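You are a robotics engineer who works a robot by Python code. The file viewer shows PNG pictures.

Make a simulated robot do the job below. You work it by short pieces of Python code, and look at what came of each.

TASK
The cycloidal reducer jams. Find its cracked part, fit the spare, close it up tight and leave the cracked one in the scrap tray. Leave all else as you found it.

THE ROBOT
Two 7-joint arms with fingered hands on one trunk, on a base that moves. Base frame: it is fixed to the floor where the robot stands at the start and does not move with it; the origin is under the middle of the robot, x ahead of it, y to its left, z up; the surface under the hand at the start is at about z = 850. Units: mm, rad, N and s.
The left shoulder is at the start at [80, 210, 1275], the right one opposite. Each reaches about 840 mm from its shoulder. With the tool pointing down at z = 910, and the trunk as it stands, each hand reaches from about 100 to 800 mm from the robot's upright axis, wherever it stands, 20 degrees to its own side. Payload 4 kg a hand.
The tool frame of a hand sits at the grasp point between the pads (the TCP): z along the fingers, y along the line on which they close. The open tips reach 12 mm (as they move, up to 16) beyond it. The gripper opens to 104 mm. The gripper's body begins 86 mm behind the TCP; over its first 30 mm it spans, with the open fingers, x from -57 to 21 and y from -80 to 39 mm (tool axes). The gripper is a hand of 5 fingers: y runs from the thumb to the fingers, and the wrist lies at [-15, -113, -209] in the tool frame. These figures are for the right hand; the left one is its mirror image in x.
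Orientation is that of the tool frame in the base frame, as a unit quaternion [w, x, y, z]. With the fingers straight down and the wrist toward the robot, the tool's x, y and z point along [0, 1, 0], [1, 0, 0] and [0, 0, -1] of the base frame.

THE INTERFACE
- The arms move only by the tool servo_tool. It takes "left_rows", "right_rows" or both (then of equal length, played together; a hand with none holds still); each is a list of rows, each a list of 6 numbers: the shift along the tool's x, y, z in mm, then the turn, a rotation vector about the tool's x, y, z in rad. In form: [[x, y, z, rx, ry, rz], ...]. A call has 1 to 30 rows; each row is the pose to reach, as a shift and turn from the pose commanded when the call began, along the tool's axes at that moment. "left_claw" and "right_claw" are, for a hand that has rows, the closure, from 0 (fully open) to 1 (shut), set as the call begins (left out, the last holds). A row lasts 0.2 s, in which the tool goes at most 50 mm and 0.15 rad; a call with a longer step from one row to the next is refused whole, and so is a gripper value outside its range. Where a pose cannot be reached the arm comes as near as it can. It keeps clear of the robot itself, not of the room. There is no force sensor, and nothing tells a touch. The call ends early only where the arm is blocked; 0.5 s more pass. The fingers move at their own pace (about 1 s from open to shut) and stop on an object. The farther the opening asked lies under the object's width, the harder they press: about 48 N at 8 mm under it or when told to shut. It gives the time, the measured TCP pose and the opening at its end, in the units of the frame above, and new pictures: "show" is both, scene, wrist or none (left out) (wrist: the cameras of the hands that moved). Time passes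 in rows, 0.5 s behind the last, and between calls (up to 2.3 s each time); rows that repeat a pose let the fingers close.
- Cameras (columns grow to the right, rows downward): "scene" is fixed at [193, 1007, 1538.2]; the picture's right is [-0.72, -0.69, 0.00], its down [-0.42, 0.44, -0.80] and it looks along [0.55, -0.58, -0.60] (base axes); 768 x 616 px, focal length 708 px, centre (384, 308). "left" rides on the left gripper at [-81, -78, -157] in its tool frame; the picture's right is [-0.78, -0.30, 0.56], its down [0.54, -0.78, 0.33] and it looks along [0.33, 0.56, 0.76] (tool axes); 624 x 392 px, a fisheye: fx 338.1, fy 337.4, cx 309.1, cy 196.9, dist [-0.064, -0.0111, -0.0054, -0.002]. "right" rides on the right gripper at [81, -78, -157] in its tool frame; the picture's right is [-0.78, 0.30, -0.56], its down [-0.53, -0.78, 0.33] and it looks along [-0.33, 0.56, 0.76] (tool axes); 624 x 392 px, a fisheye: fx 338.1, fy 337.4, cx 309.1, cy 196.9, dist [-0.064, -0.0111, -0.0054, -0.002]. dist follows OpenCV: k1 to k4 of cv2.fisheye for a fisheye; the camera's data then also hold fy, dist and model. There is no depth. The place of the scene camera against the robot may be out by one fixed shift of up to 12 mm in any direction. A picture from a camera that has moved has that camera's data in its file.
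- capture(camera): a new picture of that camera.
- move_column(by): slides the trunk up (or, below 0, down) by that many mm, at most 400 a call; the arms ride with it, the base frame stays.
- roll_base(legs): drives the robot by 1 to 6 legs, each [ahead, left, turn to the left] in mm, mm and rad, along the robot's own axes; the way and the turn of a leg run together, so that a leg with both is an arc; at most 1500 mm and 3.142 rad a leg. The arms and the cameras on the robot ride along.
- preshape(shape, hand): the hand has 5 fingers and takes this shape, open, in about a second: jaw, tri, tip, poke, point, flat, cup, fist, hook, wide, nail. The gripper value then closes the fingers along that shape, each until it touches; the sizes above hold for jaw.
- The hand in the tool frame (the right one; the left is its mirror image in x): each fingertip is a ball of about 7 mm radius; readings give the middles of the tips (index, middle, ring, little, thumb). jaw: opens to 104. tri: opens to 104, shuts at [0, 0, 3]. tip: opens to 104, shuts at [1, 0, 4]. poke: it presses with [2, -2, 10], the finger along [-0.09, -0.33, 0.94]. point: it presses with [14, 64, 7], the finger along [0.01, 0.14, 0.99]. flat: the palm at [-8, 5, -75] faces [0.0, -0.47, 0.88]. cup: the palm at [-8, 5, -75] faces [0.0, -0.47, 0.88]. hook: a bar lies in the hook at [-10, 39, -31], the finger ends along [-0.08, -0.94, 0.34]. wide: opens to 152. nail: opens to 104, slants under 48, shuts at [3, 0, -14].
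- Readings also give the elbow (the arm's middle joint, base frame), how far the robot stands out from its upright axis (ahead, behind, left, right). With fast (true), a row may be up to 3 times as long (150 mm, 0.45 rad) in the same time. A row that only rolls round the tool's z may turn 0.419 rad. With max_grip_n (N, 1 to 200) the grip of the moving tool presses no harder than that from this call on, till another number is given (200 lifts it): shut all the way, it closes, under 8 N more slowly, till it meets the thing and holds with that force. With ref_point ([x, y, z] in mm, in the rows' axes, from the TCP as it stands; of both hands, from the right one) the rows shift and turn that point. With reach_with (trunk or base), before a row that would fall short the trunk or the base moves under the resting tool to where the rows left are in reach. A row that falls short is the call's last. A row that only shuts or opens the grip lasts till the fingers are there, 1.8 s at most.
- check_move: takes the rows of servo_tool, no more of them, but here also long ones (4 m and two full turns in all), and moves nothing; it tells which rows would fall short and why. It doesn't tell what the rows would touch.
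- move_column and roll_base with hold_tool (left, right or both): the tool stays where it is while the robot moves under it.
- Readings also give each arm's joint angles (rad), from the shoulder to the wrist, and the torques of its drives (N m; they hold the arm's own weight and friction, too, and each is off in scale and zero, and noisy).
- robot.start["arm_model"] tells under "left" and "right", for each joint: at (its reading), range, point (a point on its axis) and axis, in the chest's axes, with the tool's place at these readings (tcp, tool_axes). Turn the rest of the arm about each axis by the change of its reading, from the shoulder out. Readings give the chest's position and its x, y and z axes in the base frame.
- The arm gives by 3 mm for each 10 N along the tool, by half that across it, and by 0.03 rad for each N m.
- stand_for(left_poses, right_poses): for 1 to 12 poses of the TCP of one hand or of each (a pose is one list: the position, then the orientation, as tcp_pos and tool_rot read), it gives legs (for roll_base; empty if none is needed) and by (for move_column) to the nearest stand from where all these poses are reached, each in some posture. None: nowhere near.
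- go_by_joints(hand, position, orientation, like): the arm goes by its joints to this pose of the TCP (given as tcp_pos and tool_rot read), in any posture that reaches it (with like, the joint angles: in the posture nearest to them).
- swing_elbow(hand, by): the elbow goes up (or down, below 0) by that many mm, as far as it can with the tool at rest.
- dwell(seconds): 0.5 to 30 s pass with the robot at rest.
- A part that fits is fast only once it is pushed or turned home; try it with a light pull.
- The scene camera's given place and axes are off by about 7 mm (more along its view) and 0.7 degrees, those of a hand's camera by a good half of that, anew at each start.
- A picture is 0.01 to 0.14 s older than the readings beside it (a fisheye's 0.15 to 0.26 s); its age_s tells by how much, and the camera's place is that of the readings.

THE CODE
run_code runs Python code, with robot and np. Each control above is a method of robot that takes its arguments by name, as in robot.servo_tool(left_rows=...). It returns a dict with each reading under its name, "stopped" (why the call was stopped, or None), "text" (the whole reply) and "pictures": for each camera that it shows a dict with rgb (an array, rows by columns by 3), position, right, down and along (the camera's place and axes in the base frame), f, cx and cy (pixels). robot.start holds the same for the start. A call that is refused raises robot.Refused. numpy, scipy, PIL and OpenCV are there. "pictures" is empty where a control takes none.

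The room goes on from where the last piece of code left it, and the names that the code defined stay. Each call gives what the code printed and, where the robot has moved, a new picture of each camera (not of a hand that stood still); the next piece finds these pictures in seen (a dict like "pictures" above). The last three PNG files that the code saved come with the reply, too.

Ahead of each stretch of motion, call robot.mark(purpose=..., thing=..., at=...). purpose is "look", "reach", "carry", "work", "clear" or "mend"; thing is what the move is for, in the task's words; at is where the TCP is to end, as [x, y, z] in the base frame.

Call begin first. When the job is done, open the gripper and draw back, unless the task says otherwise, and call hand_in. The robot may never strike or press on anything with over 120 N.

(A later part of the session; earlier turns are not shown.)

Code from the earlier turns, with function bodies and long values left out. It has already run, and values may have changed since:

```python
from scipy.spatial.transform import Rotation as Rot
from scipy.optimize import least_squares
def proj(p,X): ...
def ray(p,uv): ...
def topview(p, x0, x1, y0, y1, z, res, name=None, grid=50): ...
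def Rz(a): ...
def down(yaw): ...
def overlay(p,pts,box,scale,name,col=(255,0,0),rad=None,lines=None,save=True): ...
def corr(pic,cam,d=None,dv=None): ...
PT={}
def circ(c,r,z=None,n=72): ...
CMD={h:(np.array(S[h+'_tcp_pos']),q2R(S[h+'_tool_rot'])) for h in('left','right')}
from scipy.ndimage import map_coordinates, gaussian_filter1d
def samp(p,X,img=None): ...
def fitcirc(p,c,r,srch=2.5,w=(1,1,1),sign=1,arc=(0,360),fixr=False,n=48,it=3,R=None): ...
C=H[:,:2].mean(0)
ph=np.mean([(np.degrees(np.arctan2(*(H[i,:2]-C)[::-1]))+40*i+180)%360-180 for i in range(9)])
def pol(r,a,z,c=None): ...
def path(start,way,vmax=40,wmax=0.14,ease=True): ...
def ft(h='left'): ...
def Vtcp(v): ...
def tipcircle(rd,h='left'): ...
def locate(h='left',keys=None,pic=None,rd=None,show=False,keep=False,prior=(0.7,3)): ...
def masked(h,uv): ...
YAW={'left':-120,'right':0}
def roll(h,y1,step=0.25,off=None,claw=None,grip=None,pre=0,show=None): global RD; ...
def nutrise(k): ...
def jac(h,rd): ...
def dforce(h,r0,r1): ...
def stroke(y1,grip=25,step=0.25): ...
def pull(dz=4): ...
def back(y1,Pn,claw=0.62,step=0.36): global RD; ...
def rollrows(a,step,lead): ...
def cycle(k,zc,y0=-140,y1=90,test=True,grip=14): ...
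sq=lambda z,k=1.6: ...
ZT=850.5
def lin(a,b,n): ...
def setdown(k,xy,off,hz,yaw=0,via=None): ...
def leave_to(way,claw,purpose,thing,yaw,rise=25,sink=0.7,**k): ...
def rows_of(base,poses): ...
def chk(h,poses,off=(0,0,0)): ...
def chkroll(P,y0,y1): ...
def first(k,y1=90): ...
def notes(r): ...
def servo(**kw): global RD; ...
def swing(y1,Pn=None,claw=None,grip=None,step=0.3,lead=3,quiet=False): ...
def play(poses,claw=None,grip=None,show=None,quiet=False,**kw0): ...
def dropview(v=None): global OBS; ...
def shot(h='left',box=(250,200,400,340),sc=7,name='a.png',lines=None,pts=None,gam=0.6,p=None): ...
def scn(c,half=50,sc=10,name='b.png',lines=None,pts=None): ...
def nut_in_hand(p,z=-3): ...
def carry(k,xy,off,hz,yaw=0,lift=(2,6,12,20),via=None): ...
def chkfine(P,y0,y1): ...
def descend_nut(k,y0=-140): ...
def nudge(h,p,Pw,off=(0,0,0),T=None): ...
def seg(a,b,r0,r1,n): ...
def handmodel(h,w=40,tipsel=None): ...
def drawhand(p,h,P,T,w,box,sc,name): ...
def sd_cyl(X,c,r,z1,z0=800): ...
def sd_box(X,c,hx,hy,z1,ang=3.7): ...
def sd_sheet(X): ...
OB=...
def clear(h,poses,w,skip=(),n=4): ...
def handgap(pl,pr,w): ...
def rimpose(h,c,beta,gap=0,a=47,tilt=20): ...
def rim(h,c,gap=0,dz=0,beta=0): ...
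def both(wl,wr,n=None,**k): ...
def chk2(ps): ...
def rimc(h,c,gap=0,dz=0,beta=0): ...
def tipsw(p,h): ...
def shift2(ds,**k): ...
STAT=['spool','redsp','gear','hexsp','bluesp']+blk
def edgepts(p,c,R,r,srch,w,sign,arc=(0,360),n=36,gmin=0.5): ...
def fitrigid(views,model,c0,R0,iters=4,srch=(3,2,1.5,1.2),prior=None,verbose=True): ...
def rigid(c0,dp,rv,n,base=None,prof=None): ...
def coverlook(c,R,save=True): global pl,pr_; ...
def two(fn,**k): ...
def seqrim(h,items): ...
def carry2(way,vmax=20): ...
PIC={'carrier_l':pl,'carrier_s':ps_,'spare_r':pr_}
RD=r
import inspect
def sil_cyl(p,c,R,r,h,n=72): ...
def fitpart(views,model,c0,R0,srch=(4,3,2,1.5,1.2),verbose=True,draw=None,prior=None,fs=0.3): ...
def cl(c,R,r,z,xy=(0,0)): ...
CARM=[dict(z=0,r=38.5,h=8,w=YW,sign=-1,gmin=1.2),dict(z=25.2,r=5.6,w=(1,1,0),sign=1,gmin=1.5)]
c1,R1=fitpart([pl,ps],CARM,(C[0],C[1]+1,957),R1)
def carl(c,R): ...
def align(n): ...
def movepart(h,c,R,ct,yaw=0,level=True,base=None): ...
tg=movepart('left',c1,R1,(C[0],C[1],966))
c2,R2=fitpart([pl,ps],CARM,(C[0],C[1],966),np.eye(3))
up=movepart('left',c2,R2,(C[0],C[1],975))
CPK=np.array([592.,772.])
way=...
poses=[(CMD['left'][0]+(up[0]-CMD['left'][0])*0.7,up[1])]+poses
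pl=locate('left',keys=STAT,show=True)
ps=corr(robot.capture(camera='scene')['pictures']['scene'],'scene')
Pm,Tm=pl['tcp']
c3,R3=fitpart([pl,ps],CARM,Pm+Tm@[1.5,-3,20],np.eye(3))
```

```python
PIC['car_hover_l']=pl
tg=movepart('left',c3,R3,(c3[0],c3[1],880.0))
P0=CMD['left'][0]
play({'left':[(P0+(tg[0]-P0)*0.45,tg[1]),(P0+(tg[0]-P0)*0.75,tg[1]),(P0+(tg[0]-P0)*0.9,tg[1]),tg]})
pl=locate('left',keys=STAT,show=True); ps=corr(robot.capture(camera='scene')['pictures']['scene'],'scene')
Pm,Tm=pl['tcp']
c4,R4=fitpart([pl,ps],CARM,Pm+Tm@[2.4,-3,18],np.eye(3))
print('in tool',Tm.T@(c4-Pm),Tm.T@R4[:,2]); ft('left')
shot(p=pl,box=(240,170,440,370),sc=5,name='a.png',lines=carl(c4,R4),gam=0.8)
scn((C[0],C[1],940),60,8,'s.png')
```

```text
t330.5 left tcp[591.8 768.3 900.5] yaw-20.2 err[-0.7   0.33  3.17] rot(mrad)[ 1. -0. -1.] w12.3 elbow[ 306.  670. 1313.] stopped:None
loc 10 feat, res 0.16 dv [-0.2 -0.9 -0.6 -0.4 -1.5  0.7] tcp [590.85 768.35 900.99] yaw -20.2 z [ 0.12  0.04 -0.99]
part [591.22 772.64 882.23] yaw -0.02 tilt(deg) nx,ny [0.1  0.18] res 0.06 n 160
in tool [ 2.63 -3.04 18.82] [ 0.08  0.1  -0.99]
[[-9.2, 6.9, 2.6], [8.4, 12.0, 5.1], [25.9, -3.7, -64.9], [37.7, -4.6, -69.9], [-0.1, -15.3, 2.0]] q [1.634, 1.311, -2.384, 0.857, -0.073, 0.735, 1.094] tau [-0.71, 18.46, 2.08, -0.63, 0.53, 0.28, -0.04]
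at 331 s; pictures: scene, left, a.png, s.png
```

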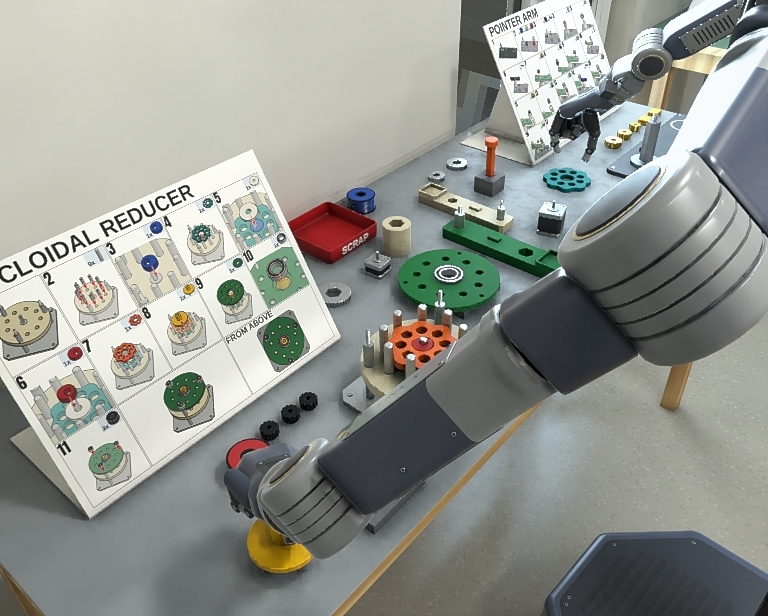

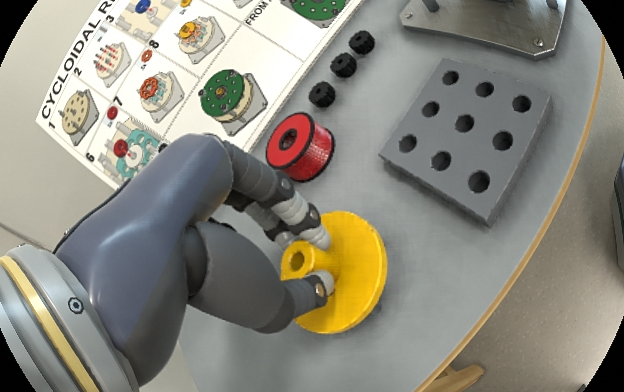

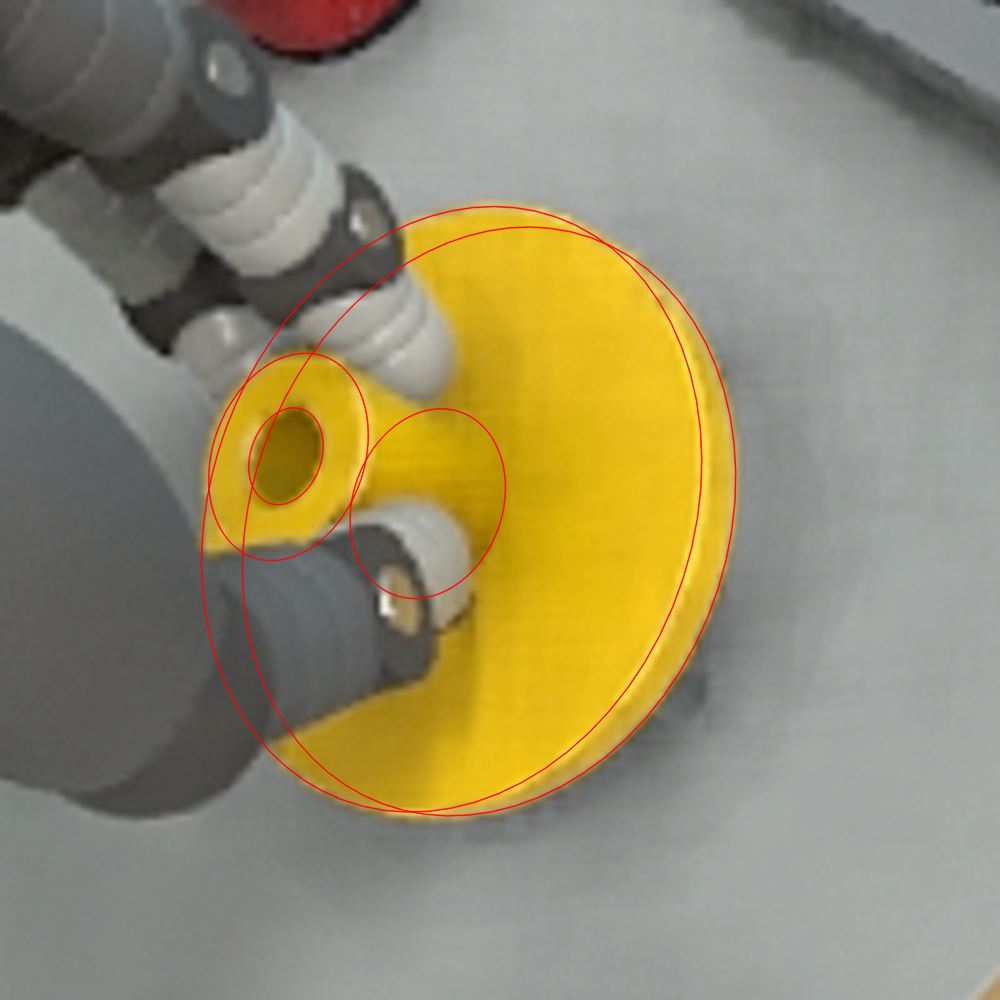

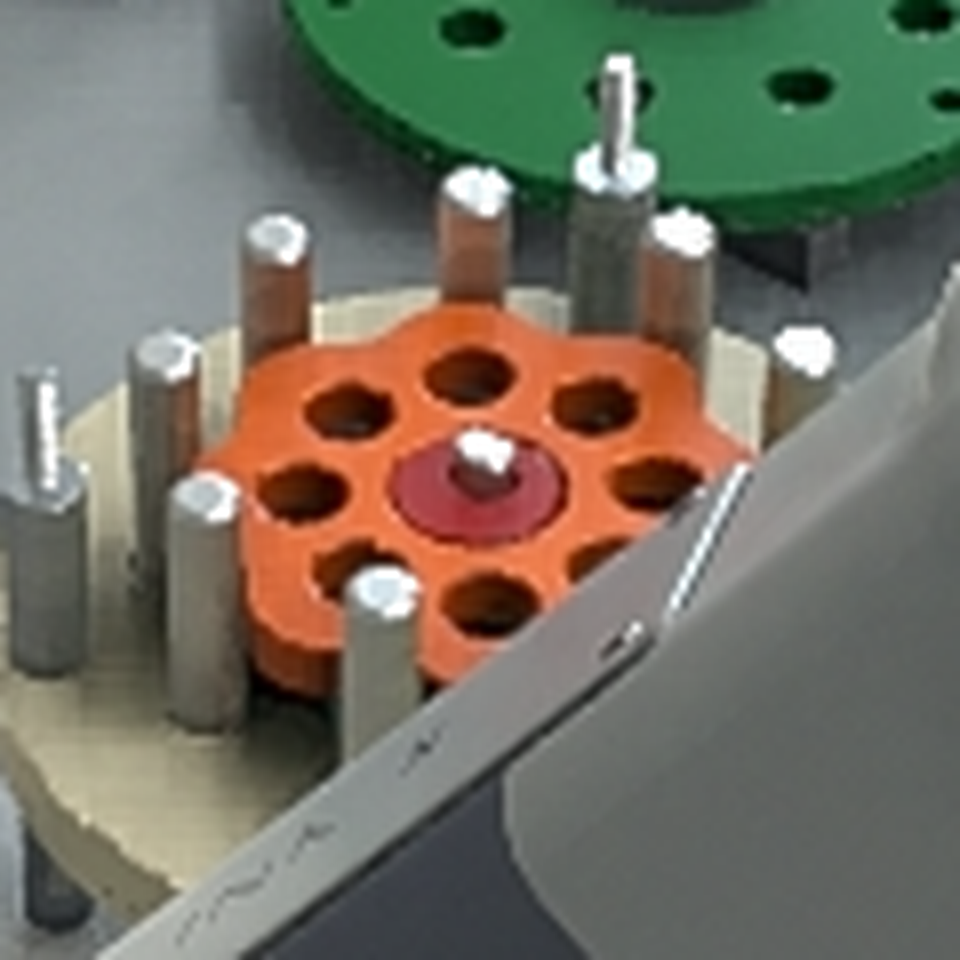

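```python
CAR_PARK=(c4.copy(),CMD['left'][0].copy(),CMD['left'][1].copy()); PIC['car_park_l']=pl; PIC['orange_s']=ps
def cyc(n=240,Rp=52,e=2.5,rp=6.2,N=9):
    t=np.linspace(0,2*np.pi,n,endpoint=False)
    X=np.c_[Rp*np.cos(t)-e*np.cos(N*t),Rp*np.sin(t)-e*np.sin(N*t)]
    D=np.c_[-Rp*np.sin(t)+e*N*np.sin(N*t),Rp*np.cos(t)-e*N*np.cos(N*t)]; D/=np.linalg.norm(D,axis=1)[:,None]
    Nn=np.c_[D[:,1],-D[:,0]]
    return X-rp*Nn,Nn
def ring(r,c=(0,0),n=None):
    n=n or int(np.clip(r*3,24,100)); a=np.linspace(0,2*np.pi,n,endpoint=False); U=np.c_[np.cos(a),np.sin(a)]
    return np.array(c)+r*U,U
def r2(a): return Rz(a)[:2,:2]
def discmodel(col,holeph,th=9.5,bore=True,**k):
    """part x axis goes through a valley; holes at holeph+45k"""
    w={'orange':(1,0,-1),'teal':(-1,0.5,0.5)}[col]
    X,U=cyc(); M=[dict(X=X,U=U,z=0,h=th,w=w,sign=-1,gmin=0.7)]
    for j in range(8):
        a=np.radians(holeph+45*j); X,U=ring(7.7,(28.5*np.cos(a),28.5*np.sin(a)))
        M.append(dict(X=X,U=U,z=0,w=(1,0.3,0) if col=='orange' else (0,0.7,0.7),sign=1,gmin=0.8,hole=True))
    return M
def fitc(views,model,c0,R0,srch=(4,3,2,1.5,1.2),free='xyzabc',verbose=True,fs=0.3,prior=None):
    c=np.array(c0,float); R=R0.copy(); idx=[i for i,ch in enumerate('xyzabc') if ch in free]
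    for s in srch:
        ob=[]
        for vi,p in enumerate(views):
            o=R.T@(np.array(p['position'])-c)
            for mi,m in enumerate(model):
                if vi not in m.get('views',range(9)): continue
                X2,U2=m['X'],m['U']; near=((o[:2]-X2)*U2).sum(1)>0
                X=np.c_[X2,m['z']-np.where(near,m.get('h',0),0)]; U=np.c_[U2,0*near]
                rs=np.arange(-s,s+1e-6,0.1); Xw=c+(X[:,None,:]+U[:,None,:]*rs[None,:,None])@R.T
                img=p['rgb'].astype(float)@np.array(m['w'],float)
                v=samp(p,Xw.reshape(-1,3),img).reshape(len(X),-1); g=m['sign']*gaussian_filter1d(v,4,axis=1,order=1,mode='nearest')
                gm=g.max(1); ww=np.clip(g-0.5*gm[:,None],0,None); re=(ww*rs).sum(1)/(ww.sum(1)+1e-9)
                ok=gm>m.get('gmin',0.8)
                if m.get('side')=='far': ok&=~near
                if m.get('side')=='near': ok&=near
                uv=proj(p,c+(X+U*re[:,None])@R.T)
                ok&=(uv[:,0]>2)&(uv[:,1]>2)&(uv[:,0]<p['rgb'].shape[1]-2)&(uv[:,1]<p['rgb'].shape[0]-2)
                if 'mask' in p: ok&=~np.array([p['mask'](u) for u in uv])
                if ok.any(): ob.append((vi,np.array(p['position']),ray(p,uv[ok]),X[ok],U[ok],uv[ok],mi))
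        def upd_(x):
            f=np.zeros(6); f[idx]=x; return c+f[:3],Rot.from_rotvec(f[3:]/40).as_matrix()@R
        def res(x):
            c2,R2=upd_(x); out=[]
            for vi,o,d,X,U,_,_ in ob:
                oo=R2.T@(o-c2); dd=d@R2; t=(X[:,2]-oo[2])/dd[:,2]; e=((oo+dd*t[:,None]-X)*U).sum(1)
                out.append(e*(0.6 if views[vi].get('model')!='fisheye' else 1))
            out.append(x*0.02)
            if prior: out.append(prior(c2,R2))
            return np.concatenate(out)
        so=least_squares(res,np.zeros(len(idx)),loss='cauchy',f_scale=fs); c,R=upd_(so.x)
    if verbose: print('part',c.round(2),'yaw %.2f'%np.degrees(np.arctan2(R[1,0],R[0,0])),'tilt',np.degrees(R[:2,2]).round(2),'res %.2f n %d'%(np.median(np.abs(so.fun)),len(so.fun)))
    fitc.ob=ob
    return c,R
def ml(model,c,R,bottom=True):
    L=[]
    for m in model:
        X=np.vstack([m['X'],m['X'][:1]]); L.append(c+np.c_[X,np.full(len(X),m['z'])]@R.T)
        if bottom and m.get('h'): L.append(c+np.c_[X,np.full(len(X),m['z']-m['h'])]@R.T)
    return L
ORM=discmodel('orange',22.5)
vs=[PIC['orange_s'],PIC['car_lift_l'],PIC['car_lift_s']]
cO,RO=fitc(vs,ORM,(C[0]-1.5,C[1]+2,939),Rz(-46-22.5),free='xyzc')
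print('ecc',cO[:2]-C[:2],np.hypot(*(cO[:2]-C[:2])),np.degrees(np.arctan2(*(cO[:2]-C[:2])[::-1])))
u,v=proj(vs[0],cO)[0].astype(int); overlay(vs[0],None,(u-50,v-45,u+50,v+45),10,'s.png',lines=ml(ORM,cO,RO),col=(0,255,0))
overlay(vs[1],None,(290,180,450,370),5,'a.png',lines=ml(ORM,cO,RO),col=(0,255,0));
```

```text
part [647.25 487.65 941.94] yaw -66.99 tilt [0. 0.] res 0.16 n 677
ecc [-0.97  3.23] 3.3750941200164593 106.73946232531692
at 331 s; pictures: s.png, a.png
```

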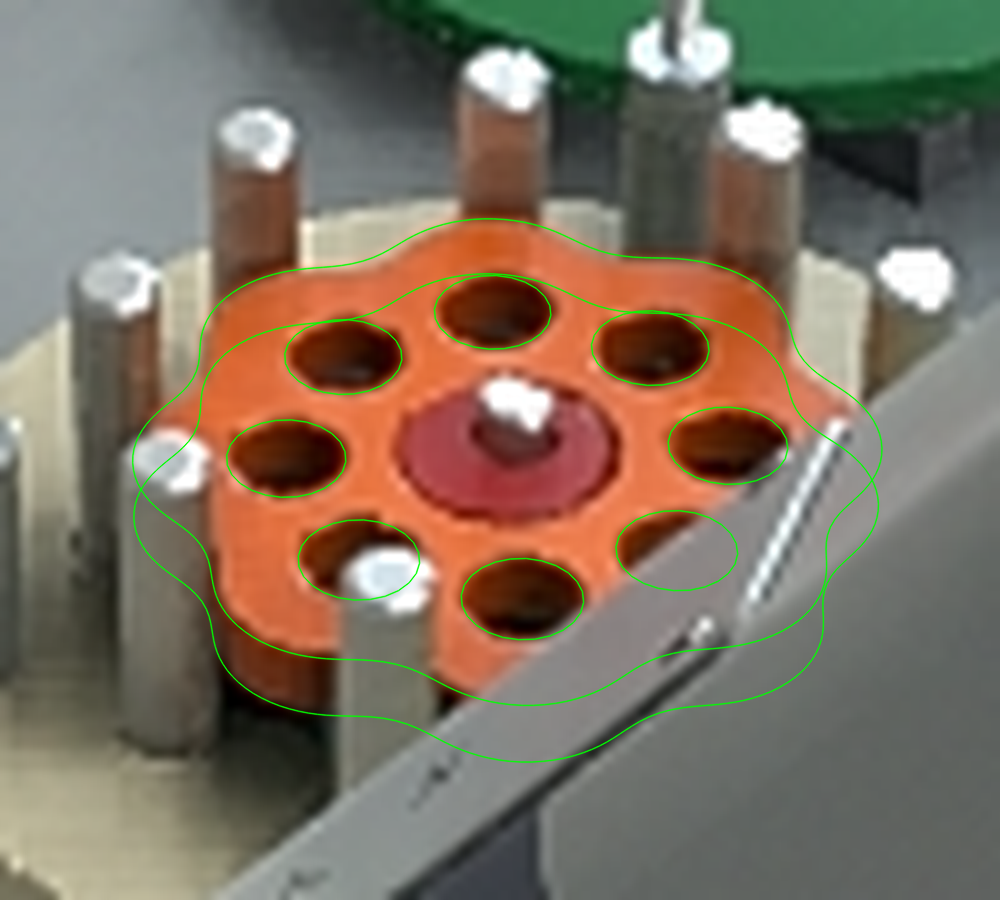

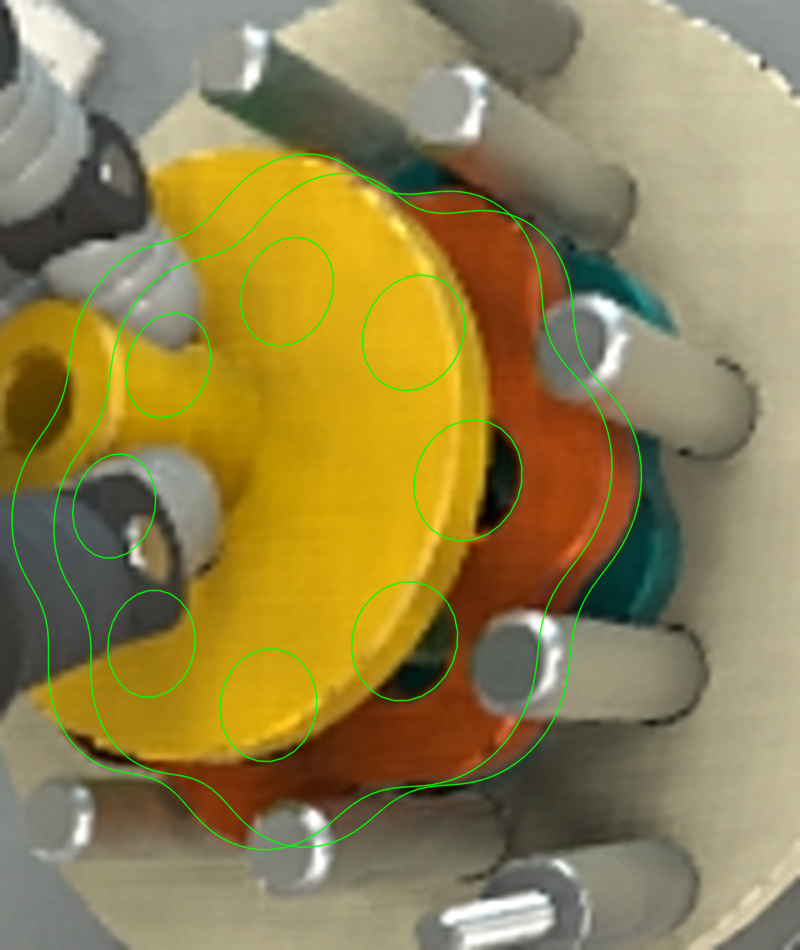

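```python
def u2(a): return np.array([np.cos(np.radians(a)),np.sin(np.radians(a)),0])
P,T=CMD['left']
robot.mark(purpose='clear',thing='yellow carrier',at=list(P+[0,0,50]))
play({'left':[(P+[0,0,1],T),(P+[0,0,1.3],T),(P+[0,0,1.5],T),(P+[0,0,8],T),(P+[1,2,28],T),(P+[4,-4,55],T)]},claw=0.62,grip=8)
cO=np.array([C[0]-1.05,C[1]+2.5,941.8]); yO=-44.5
hov=cO-16.2*u2(yO)+[0,0,44]
robot.mark(purpose='reach',thing='orange disc',at=list(cO-16.2*u2(yO)+[0,0,1.5]))
RD=robot.preshape(shape='tip',hand='left')
way=[(CMD['left'][0]*[1,1,0]+[8,-50,1000],Rz(-5)@T),(hov+[-6,40,18],down(yO)),(hov,down(yO))]
poses=path(CMD['left'],way,vmax=40)
print(clear('left',poses,76,skip=('nutA','nutB','nutC','cover','hub')))
play({'left':poses+[poses[-1]]},claw=0.275); YAW['left']=yO
ft('left')
pl=locate('left',keys=STAT,show=True); ps=corr(robot.capture(camera='scene')['pictures']['scene'],'scene')
shot(p=pl,box=(250,150,480,380),sc=4.5,name='a.png',gam=0.8)
scn((C[0],C[1],945),60,8,'s.png')
```

```text
t332.3 left tcp[595.6 764.  954.2] yaw-20.2 err[-0.9   0.03  1.87] rot(mrad)[ 3.  1. -1.] w40.1 elbow[ 293.  678. 1362.] stopped:None
[('pins', (18.5, [0.0, -46.0, 3.0])), ('postC', (34.8, [0.0, -46.0, 3.0])), ('postB', (35.0, [-1.0, 45.0, 4.0])), ('postA', (36.5, [-1.0, 57.0, -16.0]))]
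t336.0 left tcp[636.7 495.7 987.8] yaw-44.6 err[ 1.09 -2.58  2.  ] rot(mrad)[ 1. -2. -1.] w72.6 elbow[ 403.  669. 1436.] stopped:None
[[0.1, 45.7, 3.8], [9.8, -3.6, -47.0], [25.8, -6.3, -55.7], [36.4, -7.5, -61.9], [0.9, -46.0, 2.8]] q [1.319, 1.723, -2.491, 1.754, -0.134, 0.253, 1.372] tau [0.01, 15.56, 2.68, 0.66, 0.35, 0.28, 0.01]
loc 3 feat, res 0.19 dv [-0.4 -1.4 -0.   0.4 -0.2  0.4] tcp [635.45 496.43 987.8 ] yaw -44.6 z [ 0.  0. -1.]
at 336 s; pictures: scene, left, a.png, s.png
```

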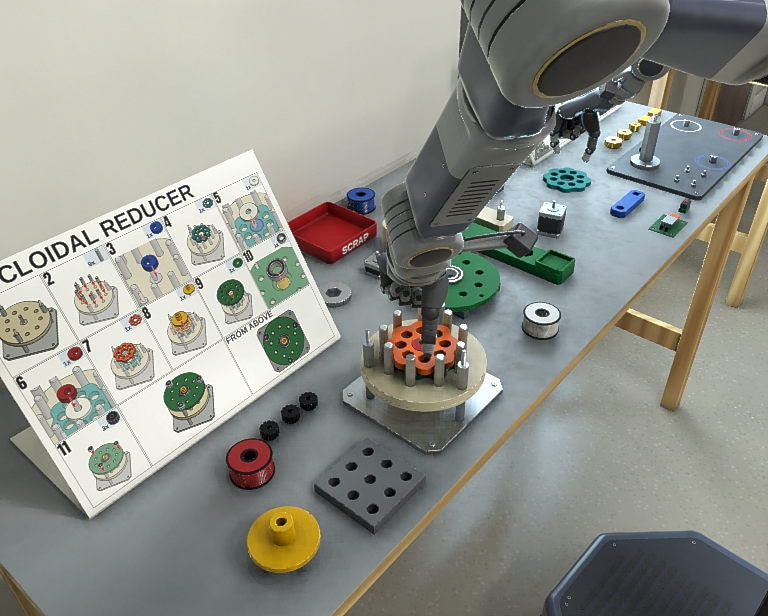

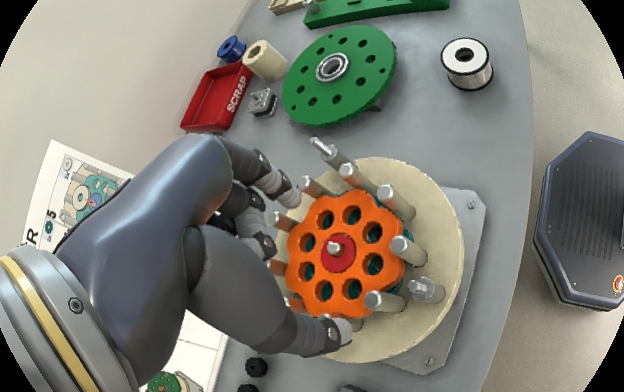

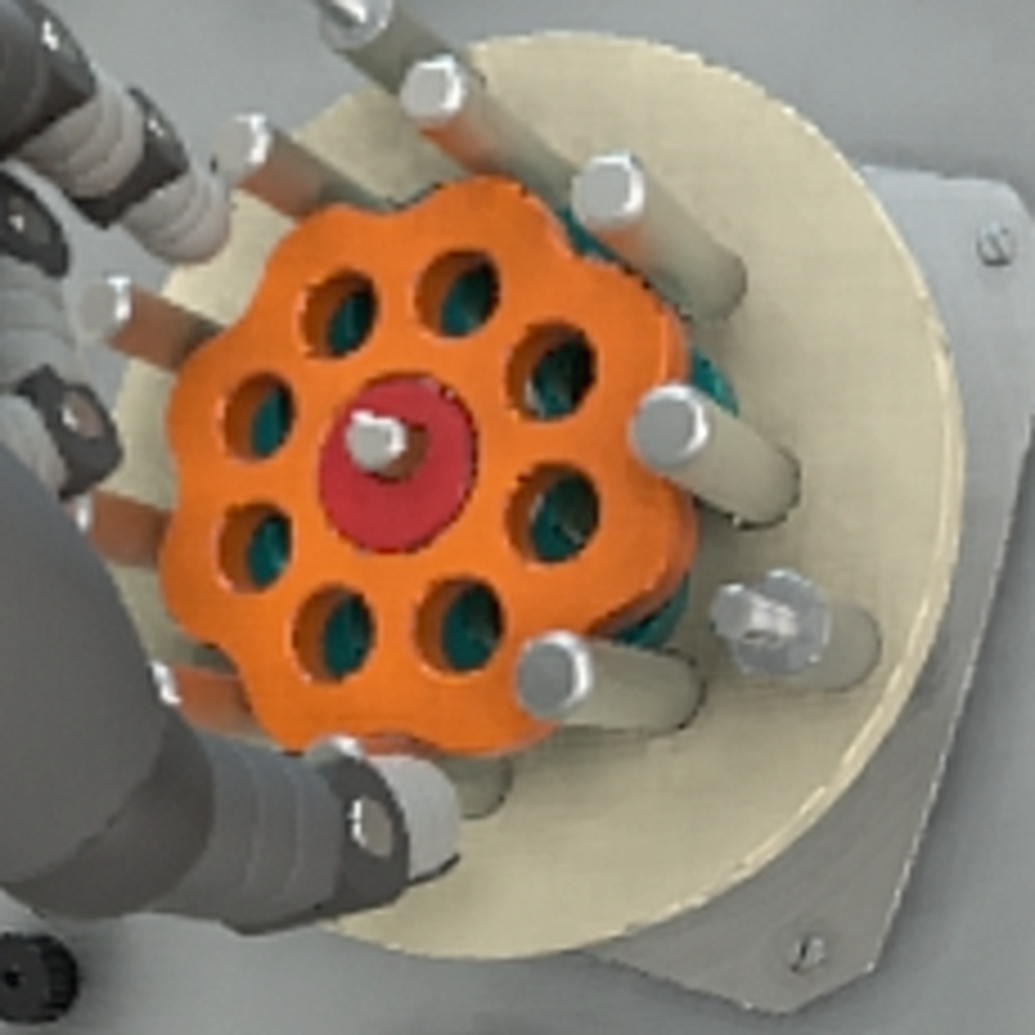

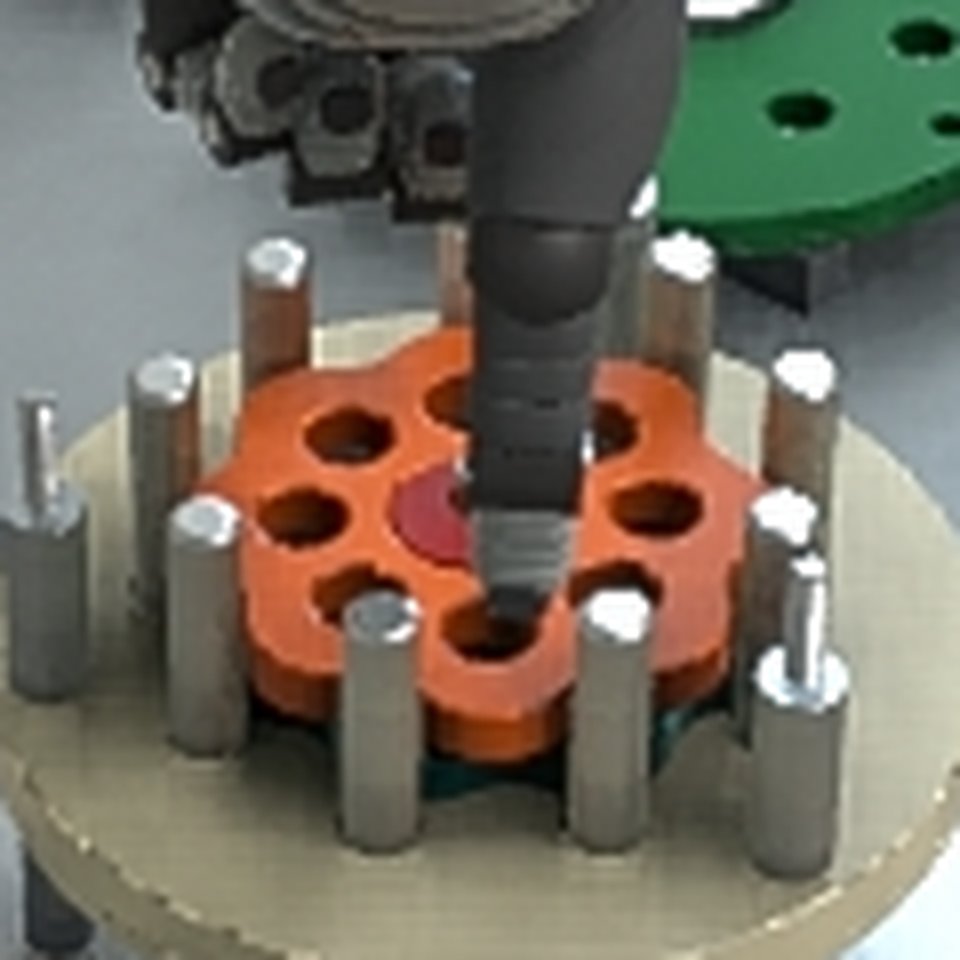

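```python
PIC['orange_l']=pl; PIC['orange_s2']=ps
cO,RO=fitc([pl,ps,PIC['orange_s']],ORM,cO,Rz(-67),free='xyzc')
print('ecc',cO[:2]-C[:2],np.hypot(*(cO[:2]-C[:2])),np.degrees(np.arctan2(*(cO[:2]-C[:2])[::-1])))
fitc([pl],ORM,cO,RO,free='xyzc'); fitc([ps,PIC['orange_s']],ORM,cO,RO,free='xyc')
print('cam',fitcirc(pl,cO,14.2,w=(0,1,-1),sign=1,srch=2))
for j in range(8):
    h=cO+28.5*u2(-44.5+45*j); c,r,e=fitcirc(pl,h,7.7,w=(1,0.3,0),srch=1.5); print(j,(c-cO).round(2),round(r,2),round(np.degrees(np.arctan2(*(c-cO)[1::-1])),1),round(np.hypot(*(c-cO)[:2]),2),round(e,2))
g=dict(pl); overlay(g,None,(305,218,375,288),13,'a.png')
overlay(pl,None,(275,180,425,330),6.5,'b.png',lines=ml(ORM,cO,RO)+[circ(pol(52,ph+40*k,960.7),6) for k in range(9)],col=(0,255,0))
scn(CAR_PARK[0],50,9,'s.png',lines=carl(CAR_PARK[0],np.eye(3)));
```

```text
part [647.98 486.85 940.92] yaw -67.37 tilt [0. 0.] res 0.14 n 1049
ecc [-0.24  2.42] 2.4351870579390233 95.61044542699378
part [648.87 486.95 939.79] yaw -67.44 tilt [0. 0.] res 0.16 n 414
part [647.56 486.63 940.92] yaw -67.35 tilt [0. 0.] res 0.10 n 636
cam (array([648.25, 487.01, 940.92]), np.float64(14.5175217999246), np.float64(0.09057609018957494))
0 [ 20.35 -20.26   0.  ] 7.5 -44.9 28.72 0.13
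1 [28.81 -0.01  0.  ] 7.49 -0.0 28.81 0.1
2 [20.29 20.38  0.  ] 7.51 45.1 28.76 0.09
3 [ 0.32 28.58  0.  ] 7.66 89.4 28.58 0.1
4 [-19.97  20.14   0.  ] 7.56 134.8 28.37 0.09
5 [-28.22  -0.14   0.  ] 7.67 -179.7 28.22 0.08
6 [-20.08 -20.23   0.  ] 7.66 -134.8 28.5 0.15
7 [  0.16 -28.5    0.  ] 7.53 -89.7 28.51 0.11
at 336 s; pictures: a.png, b.png, s.png
```

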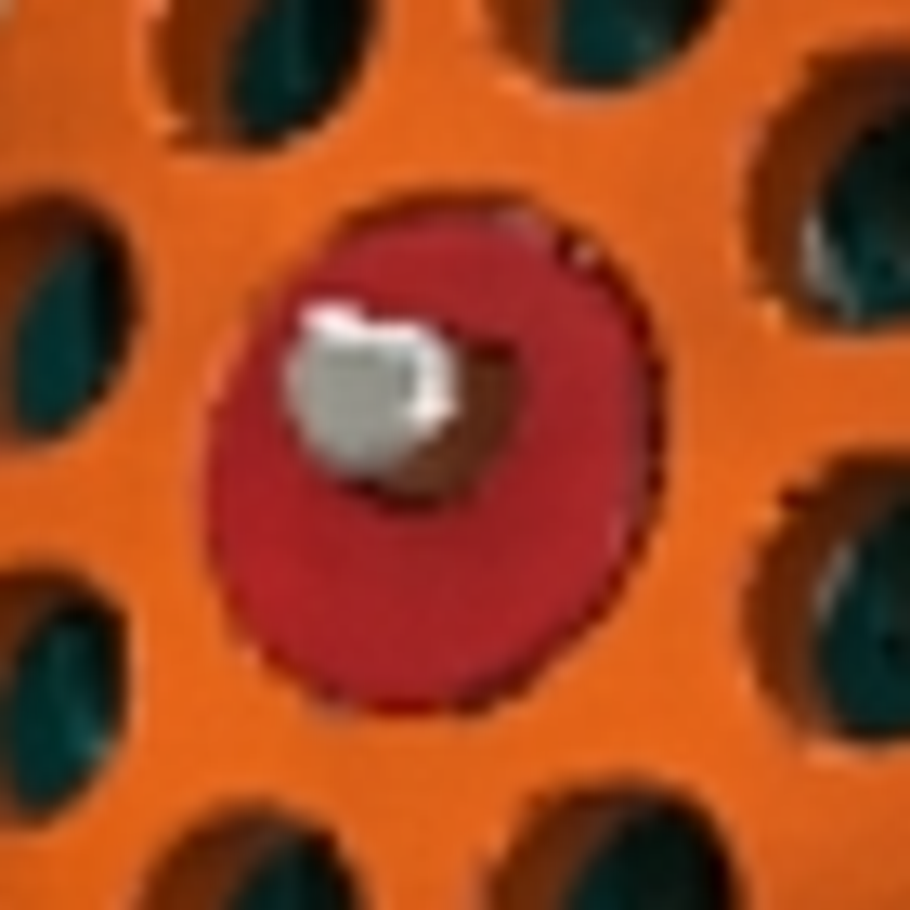

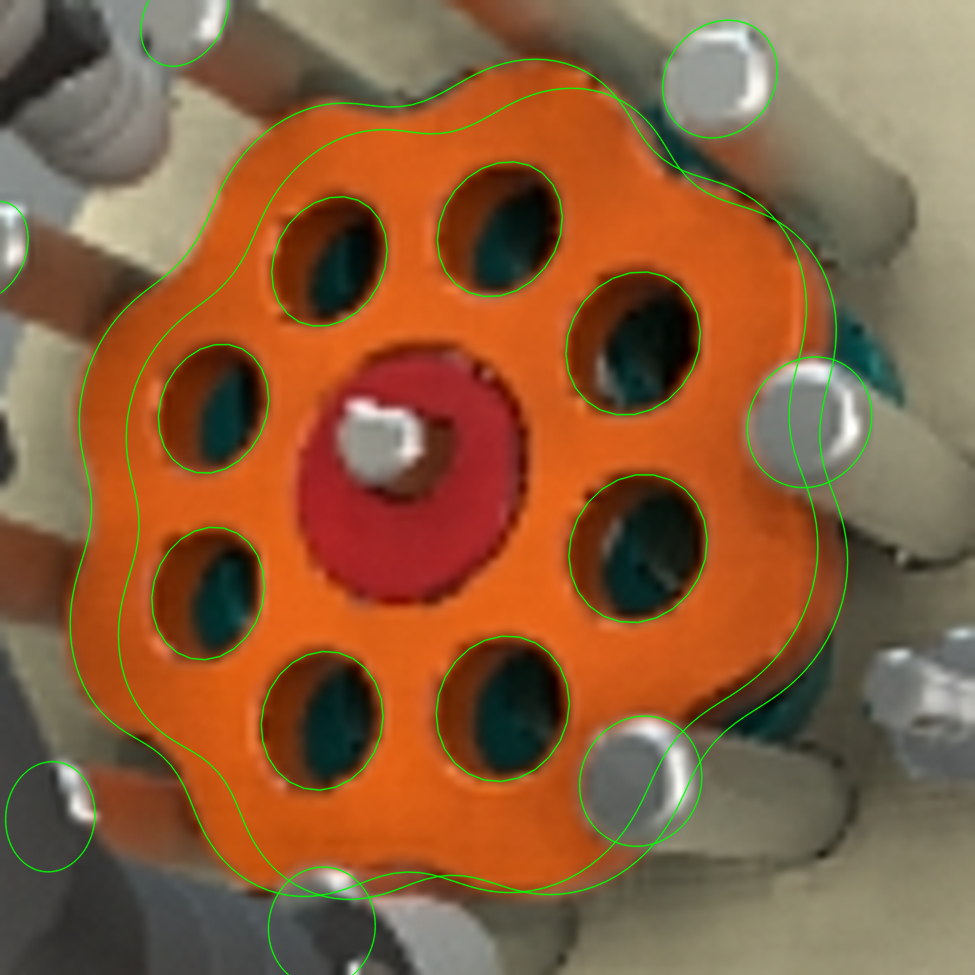

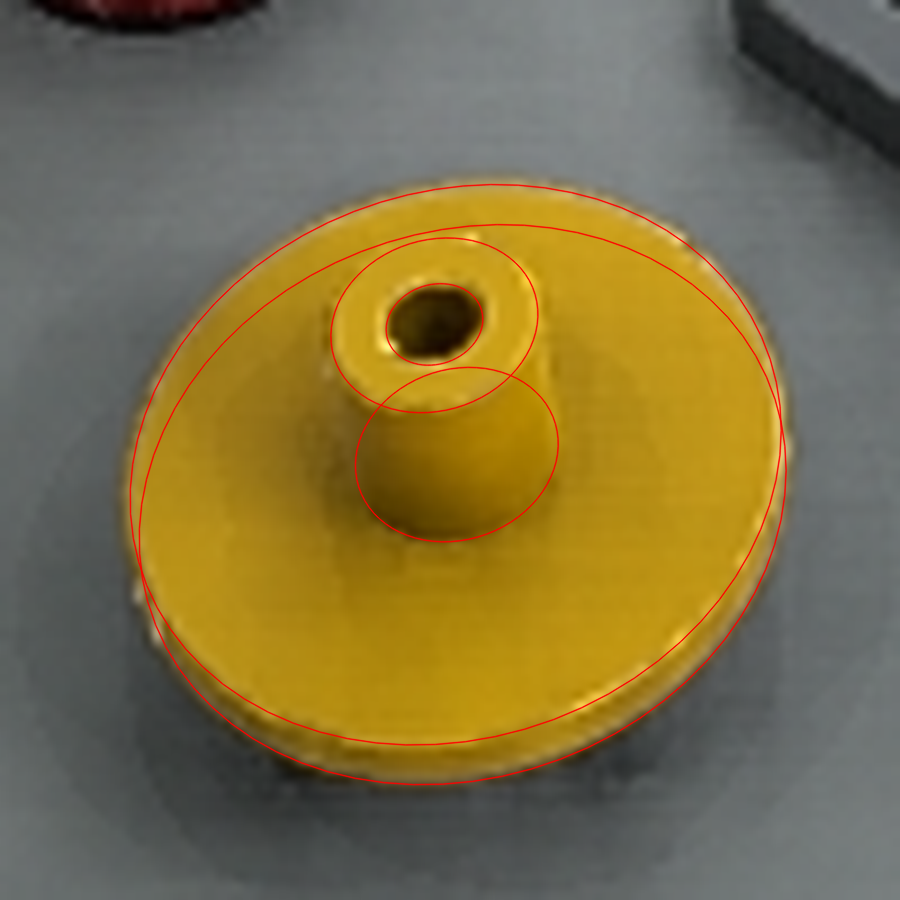

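```python
cOh=np.array([648.2,487.0,940.9]); yO=-44.9
ORANGE0=(np.array([647.8,486.8,940.9]),-67.4)
hole=cOh+28.5*u2(yO)
IDX=np.array([0.1,45.0,3.8])
tg=nudge('left',pl,hole+[0,0,9.0],off=IDX,T=down(yO))
print(tg[0],clear('left',[(tg[0]-[0,0,12],tg[1])],76,skip=('nutA','nutB','nutC','cover','hub')))
P0=CMD['left'][0]
play({'left':[(np.r_[tg[0][:2],P0[2]-10],tg[1]),(tg[0]+[0,0,8],tg[1]),tg,tg]})
ft('left')
pl=locate('left',keys=STAT,show=True); Pm,Tm=pl['tcp']
cO1,RO1=fitc([pl],ORM,cOh,RO,free='xyc')
t=np.array(RD['left_fingertips'])
print('index-hole',Tm.T@(Pm+Tm@t[0]-(cO1+28.5*u2(yO))),'thumb',Tm.T@(Pm+Tm@t[4]-cO1))
g=dict(pl); g['rgb']=(255*(pl['rgb']/255.)**0.8).astype(np.uint8)
overlay(g,[Pm+Tm@t[0],Pm+Tm@t[4]],(230,150,440,370),4.6,'a.png',rad=7,lines=ml(ORM,cO1,RO1,False),col=(0,255,0))
scn((C[0],C[1],945),60,8,'s.png');
```

```text
[636.6  500.42 951.7 ] [('pins', (-0.7, [-2.0, 62.0, -29.0])), ('cream', (9.2, [0.0, -46.0, 3.0])), ('postB', (14.6, [42.0, 8.0, -40.0])), ('postA', (20.1, [-4.0, 67.0, -42.0]))]
t337.0 left tcp[635.8 500.3 952.2] yaw-45.1 err[-0.8  -0.12  0.5 ] rot(mrad)[-3. -3. -5.] w72.6 elbow[ 404.  672. 1404.] stopped:None
[[0.1, 45.7, 3.8], [9.8, -3.6, -47.0], [25.8, -6.3, -55.7], [36.4, -7.5, -61.9], [0.9, -46.0, 2.8]] q [1.314, 1.607, -2.513, 1.66, -0.159, 0.255, 1.321] tau [-0.17, 15.95, 2.48, 1.05, 0.32, 0.17, -0.02]
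loc 3 feat, res 0.2 dv [-0.9 -0.2 -0.5 -1.4 -2.2 -1.2] tcp [635.03 499.87 952.71] yaw -45.0 z [ 0.   -0.01 -1.  ]
part [646.83 487.08 940.9 ] yaw -67.18 tilt [0. 0.] res 0.28 n 326
index-hole [ 0.69 -0.12 -8.24] thumb [  1.55 -63.32  -9.1 ]
at 337 s; pictures: scene, left, a.png, s.png
```

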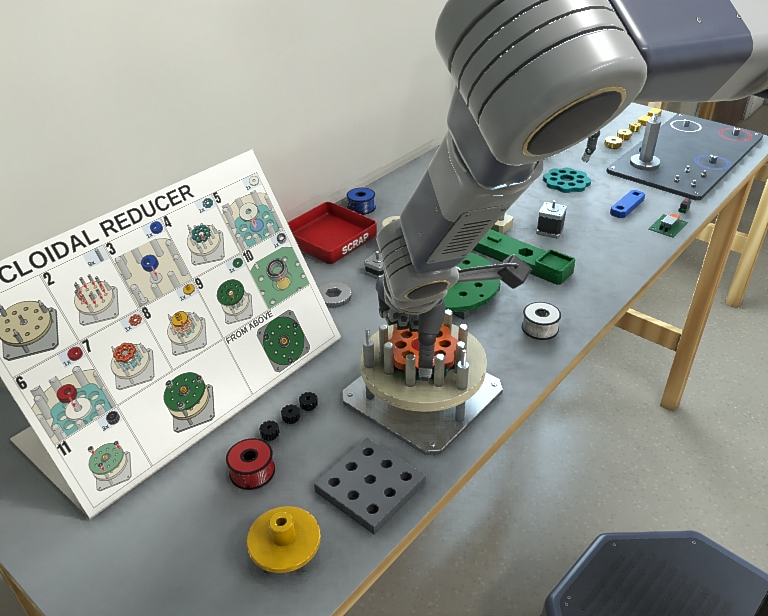

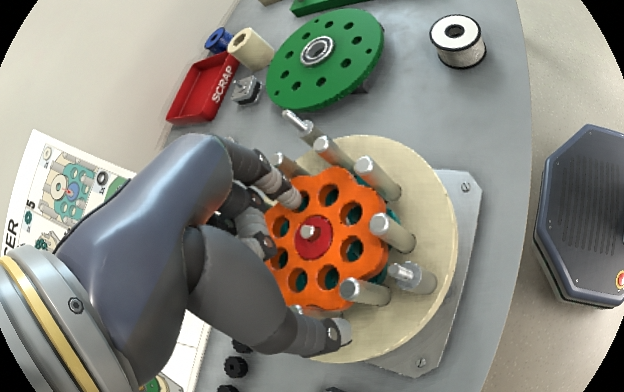

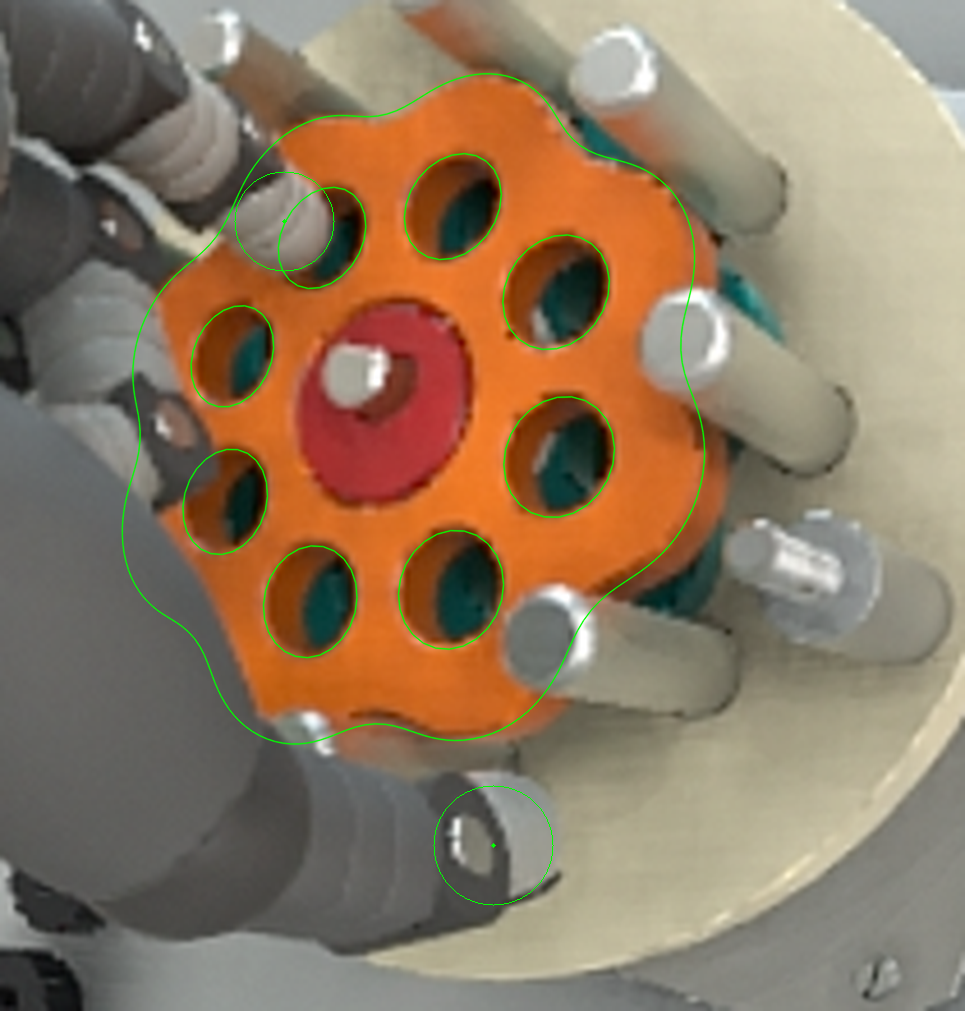

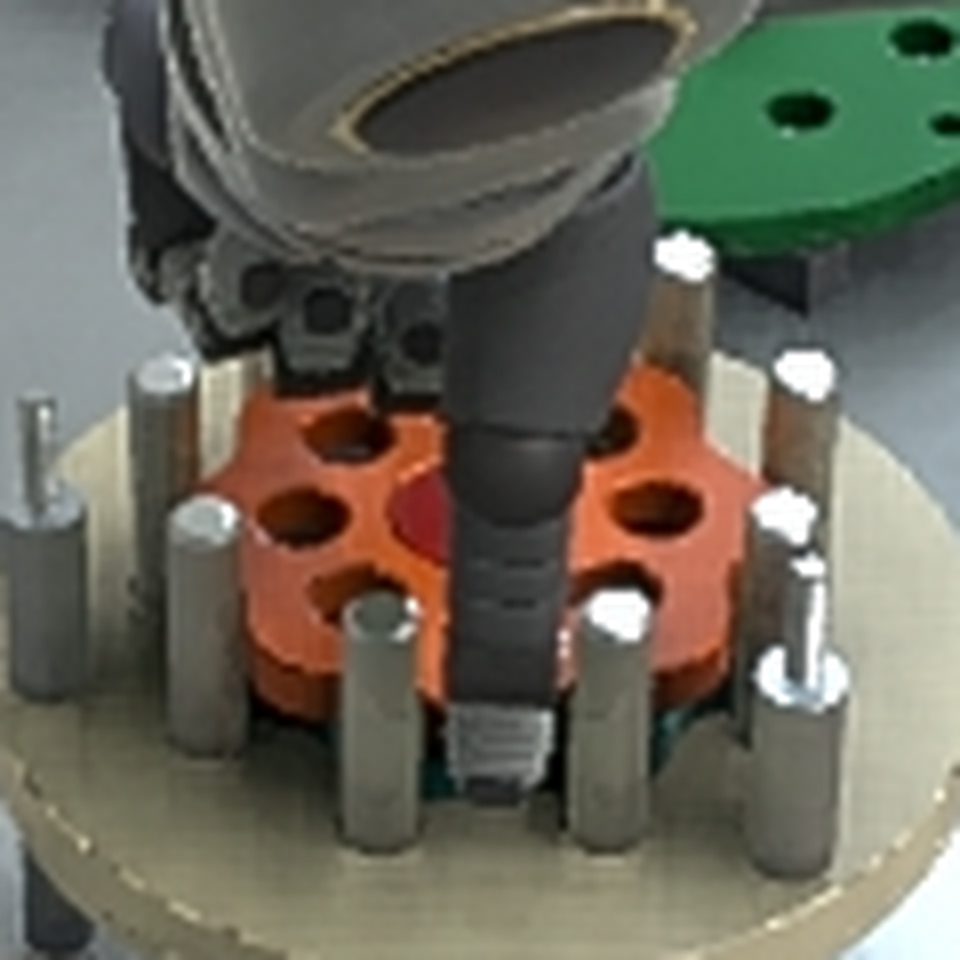

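```python
def onplane_tool(p,uv,x=0):
    P,T=p['tcp']; o=T.T@(np.array(p['position'])-P); d=ray(p,uv)@T
    return o+d*((x-o[0])/d[:,0])[:,None]
pts=np.array([[284,221],[232,175],[178,140],[100,80],[30,30]])/4.6+[230,150]
print(onplane_tool(pl,pts,-1).round(1))
print('screws',onplane_tool(pl,np.array([[250,128],[143,35]])/4.6+[230,150],-9).round(1))
print('pin top in tool',Tm.T@(pol(52,ph,960.7)-Pm))
print('thumb line',onplane_tool(pl,np.array([[493,845],[400,850],[300,845],[200,820]])/4.6+[230,150],0).round(1))
overlay(g,None,(215,135,315,225),10,'a.png');
```

```text
[[ -1.   44.1   1.8]
 [ -1.   47.7  -8.3]
 [ -1.   48.7 -19.2]
 [ -1.   51.8 -33.4]
 [ -1.   53.7 -45.5]]
screws [[ -9.   47.2 -14.3]
 [ -9.   53.1 -33.6]]
pin top in tool [-2.64 72.28 -7.61]
thumb line [[  0.  -46.3   1.2]
 [  0.  -46.7 -18.5]
 [  0.  -46.2 -35.5]
 [  0.  -44.  -49.2]]
at 337 s; pictures: a.png
```

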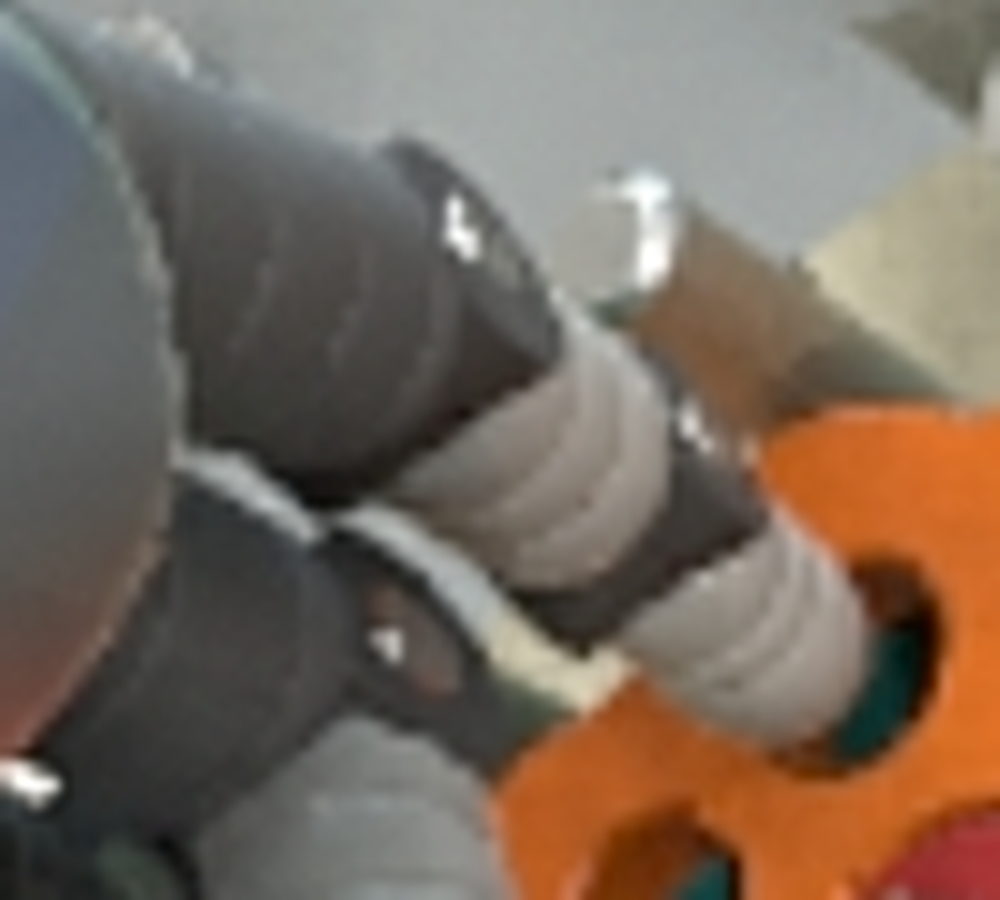

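```python
r0=dict(RD); P,T=CMD['left']
Pn=P+Tm@[-0.5,0.2,0]+[0,0,-11.5]
play({'left':[(P+(Pn-P)*0.5,T),(Pn,T),(Pn,T)]})
print(dforce('left',r0,RD)); ft('left')
pl=locate('left',keys=STAT,show=True); Pm,Tm=pl['tcp']
cO1,RO1=fitc([pl],ORM,cOh,RO,free='xyc')
t=np.array(RD['left_fingertips'])
print('index-hole',Tm.T@(Pm+Tm@t[0]-(cO1+28.5*u2(yO))),'thumb',Tm.T@(Pm+Tm@t[4]-cO1))
g=dict(pl); g['rgb']=(255*(pl['rgb']/255.)**0.8).astype(np.uint8)
overlay(g,None,(230,140,440,360),4.6,'a.png')
scn((C[0],C[1],945),60,8,'s.png');
```

```text
t337.6 left tcp[635.7 500.3 941.1] yaw-45.0 err[-0.69  0.37  0.9 ] rot(mrad)[-1. -2. -3.] w72.8 elbow[ 405.  674. 1390.] stopped:None
[-0.69  0.5   1.93]
[[0.1, 45.7, 3.8], [9.8, -3.6, -47.0], [25.8, -6.3, -55.7], [36.4, -7.5, -61.9], [0.9, -46.0, 2.8]] q [1.311, 1.571, -2.519, 1.634, -0.164, 0.25, 1.307] tau [-0.22, 16.79, 2.54, 1.43, 0.3, 0.18, -0.01]
loc 3 feat, res 0.18 dv [-0.7 -0.4 -0.6 -2.4 -1.7 -0. ] tcp [634.97 500.08 941.67] yaw -45.0 z [ 0.   -0.01 -1.  ]
part [647.1  487.22 940.9 ] yaw -66.10 tilt [0. 0.] res 0.32 n 293
index-hole [ 0.58 -0.47  2.83] thumb [  1.41 -63.67   1.95]
at 338 s; pictures: scene, left, a.png, s.png
```

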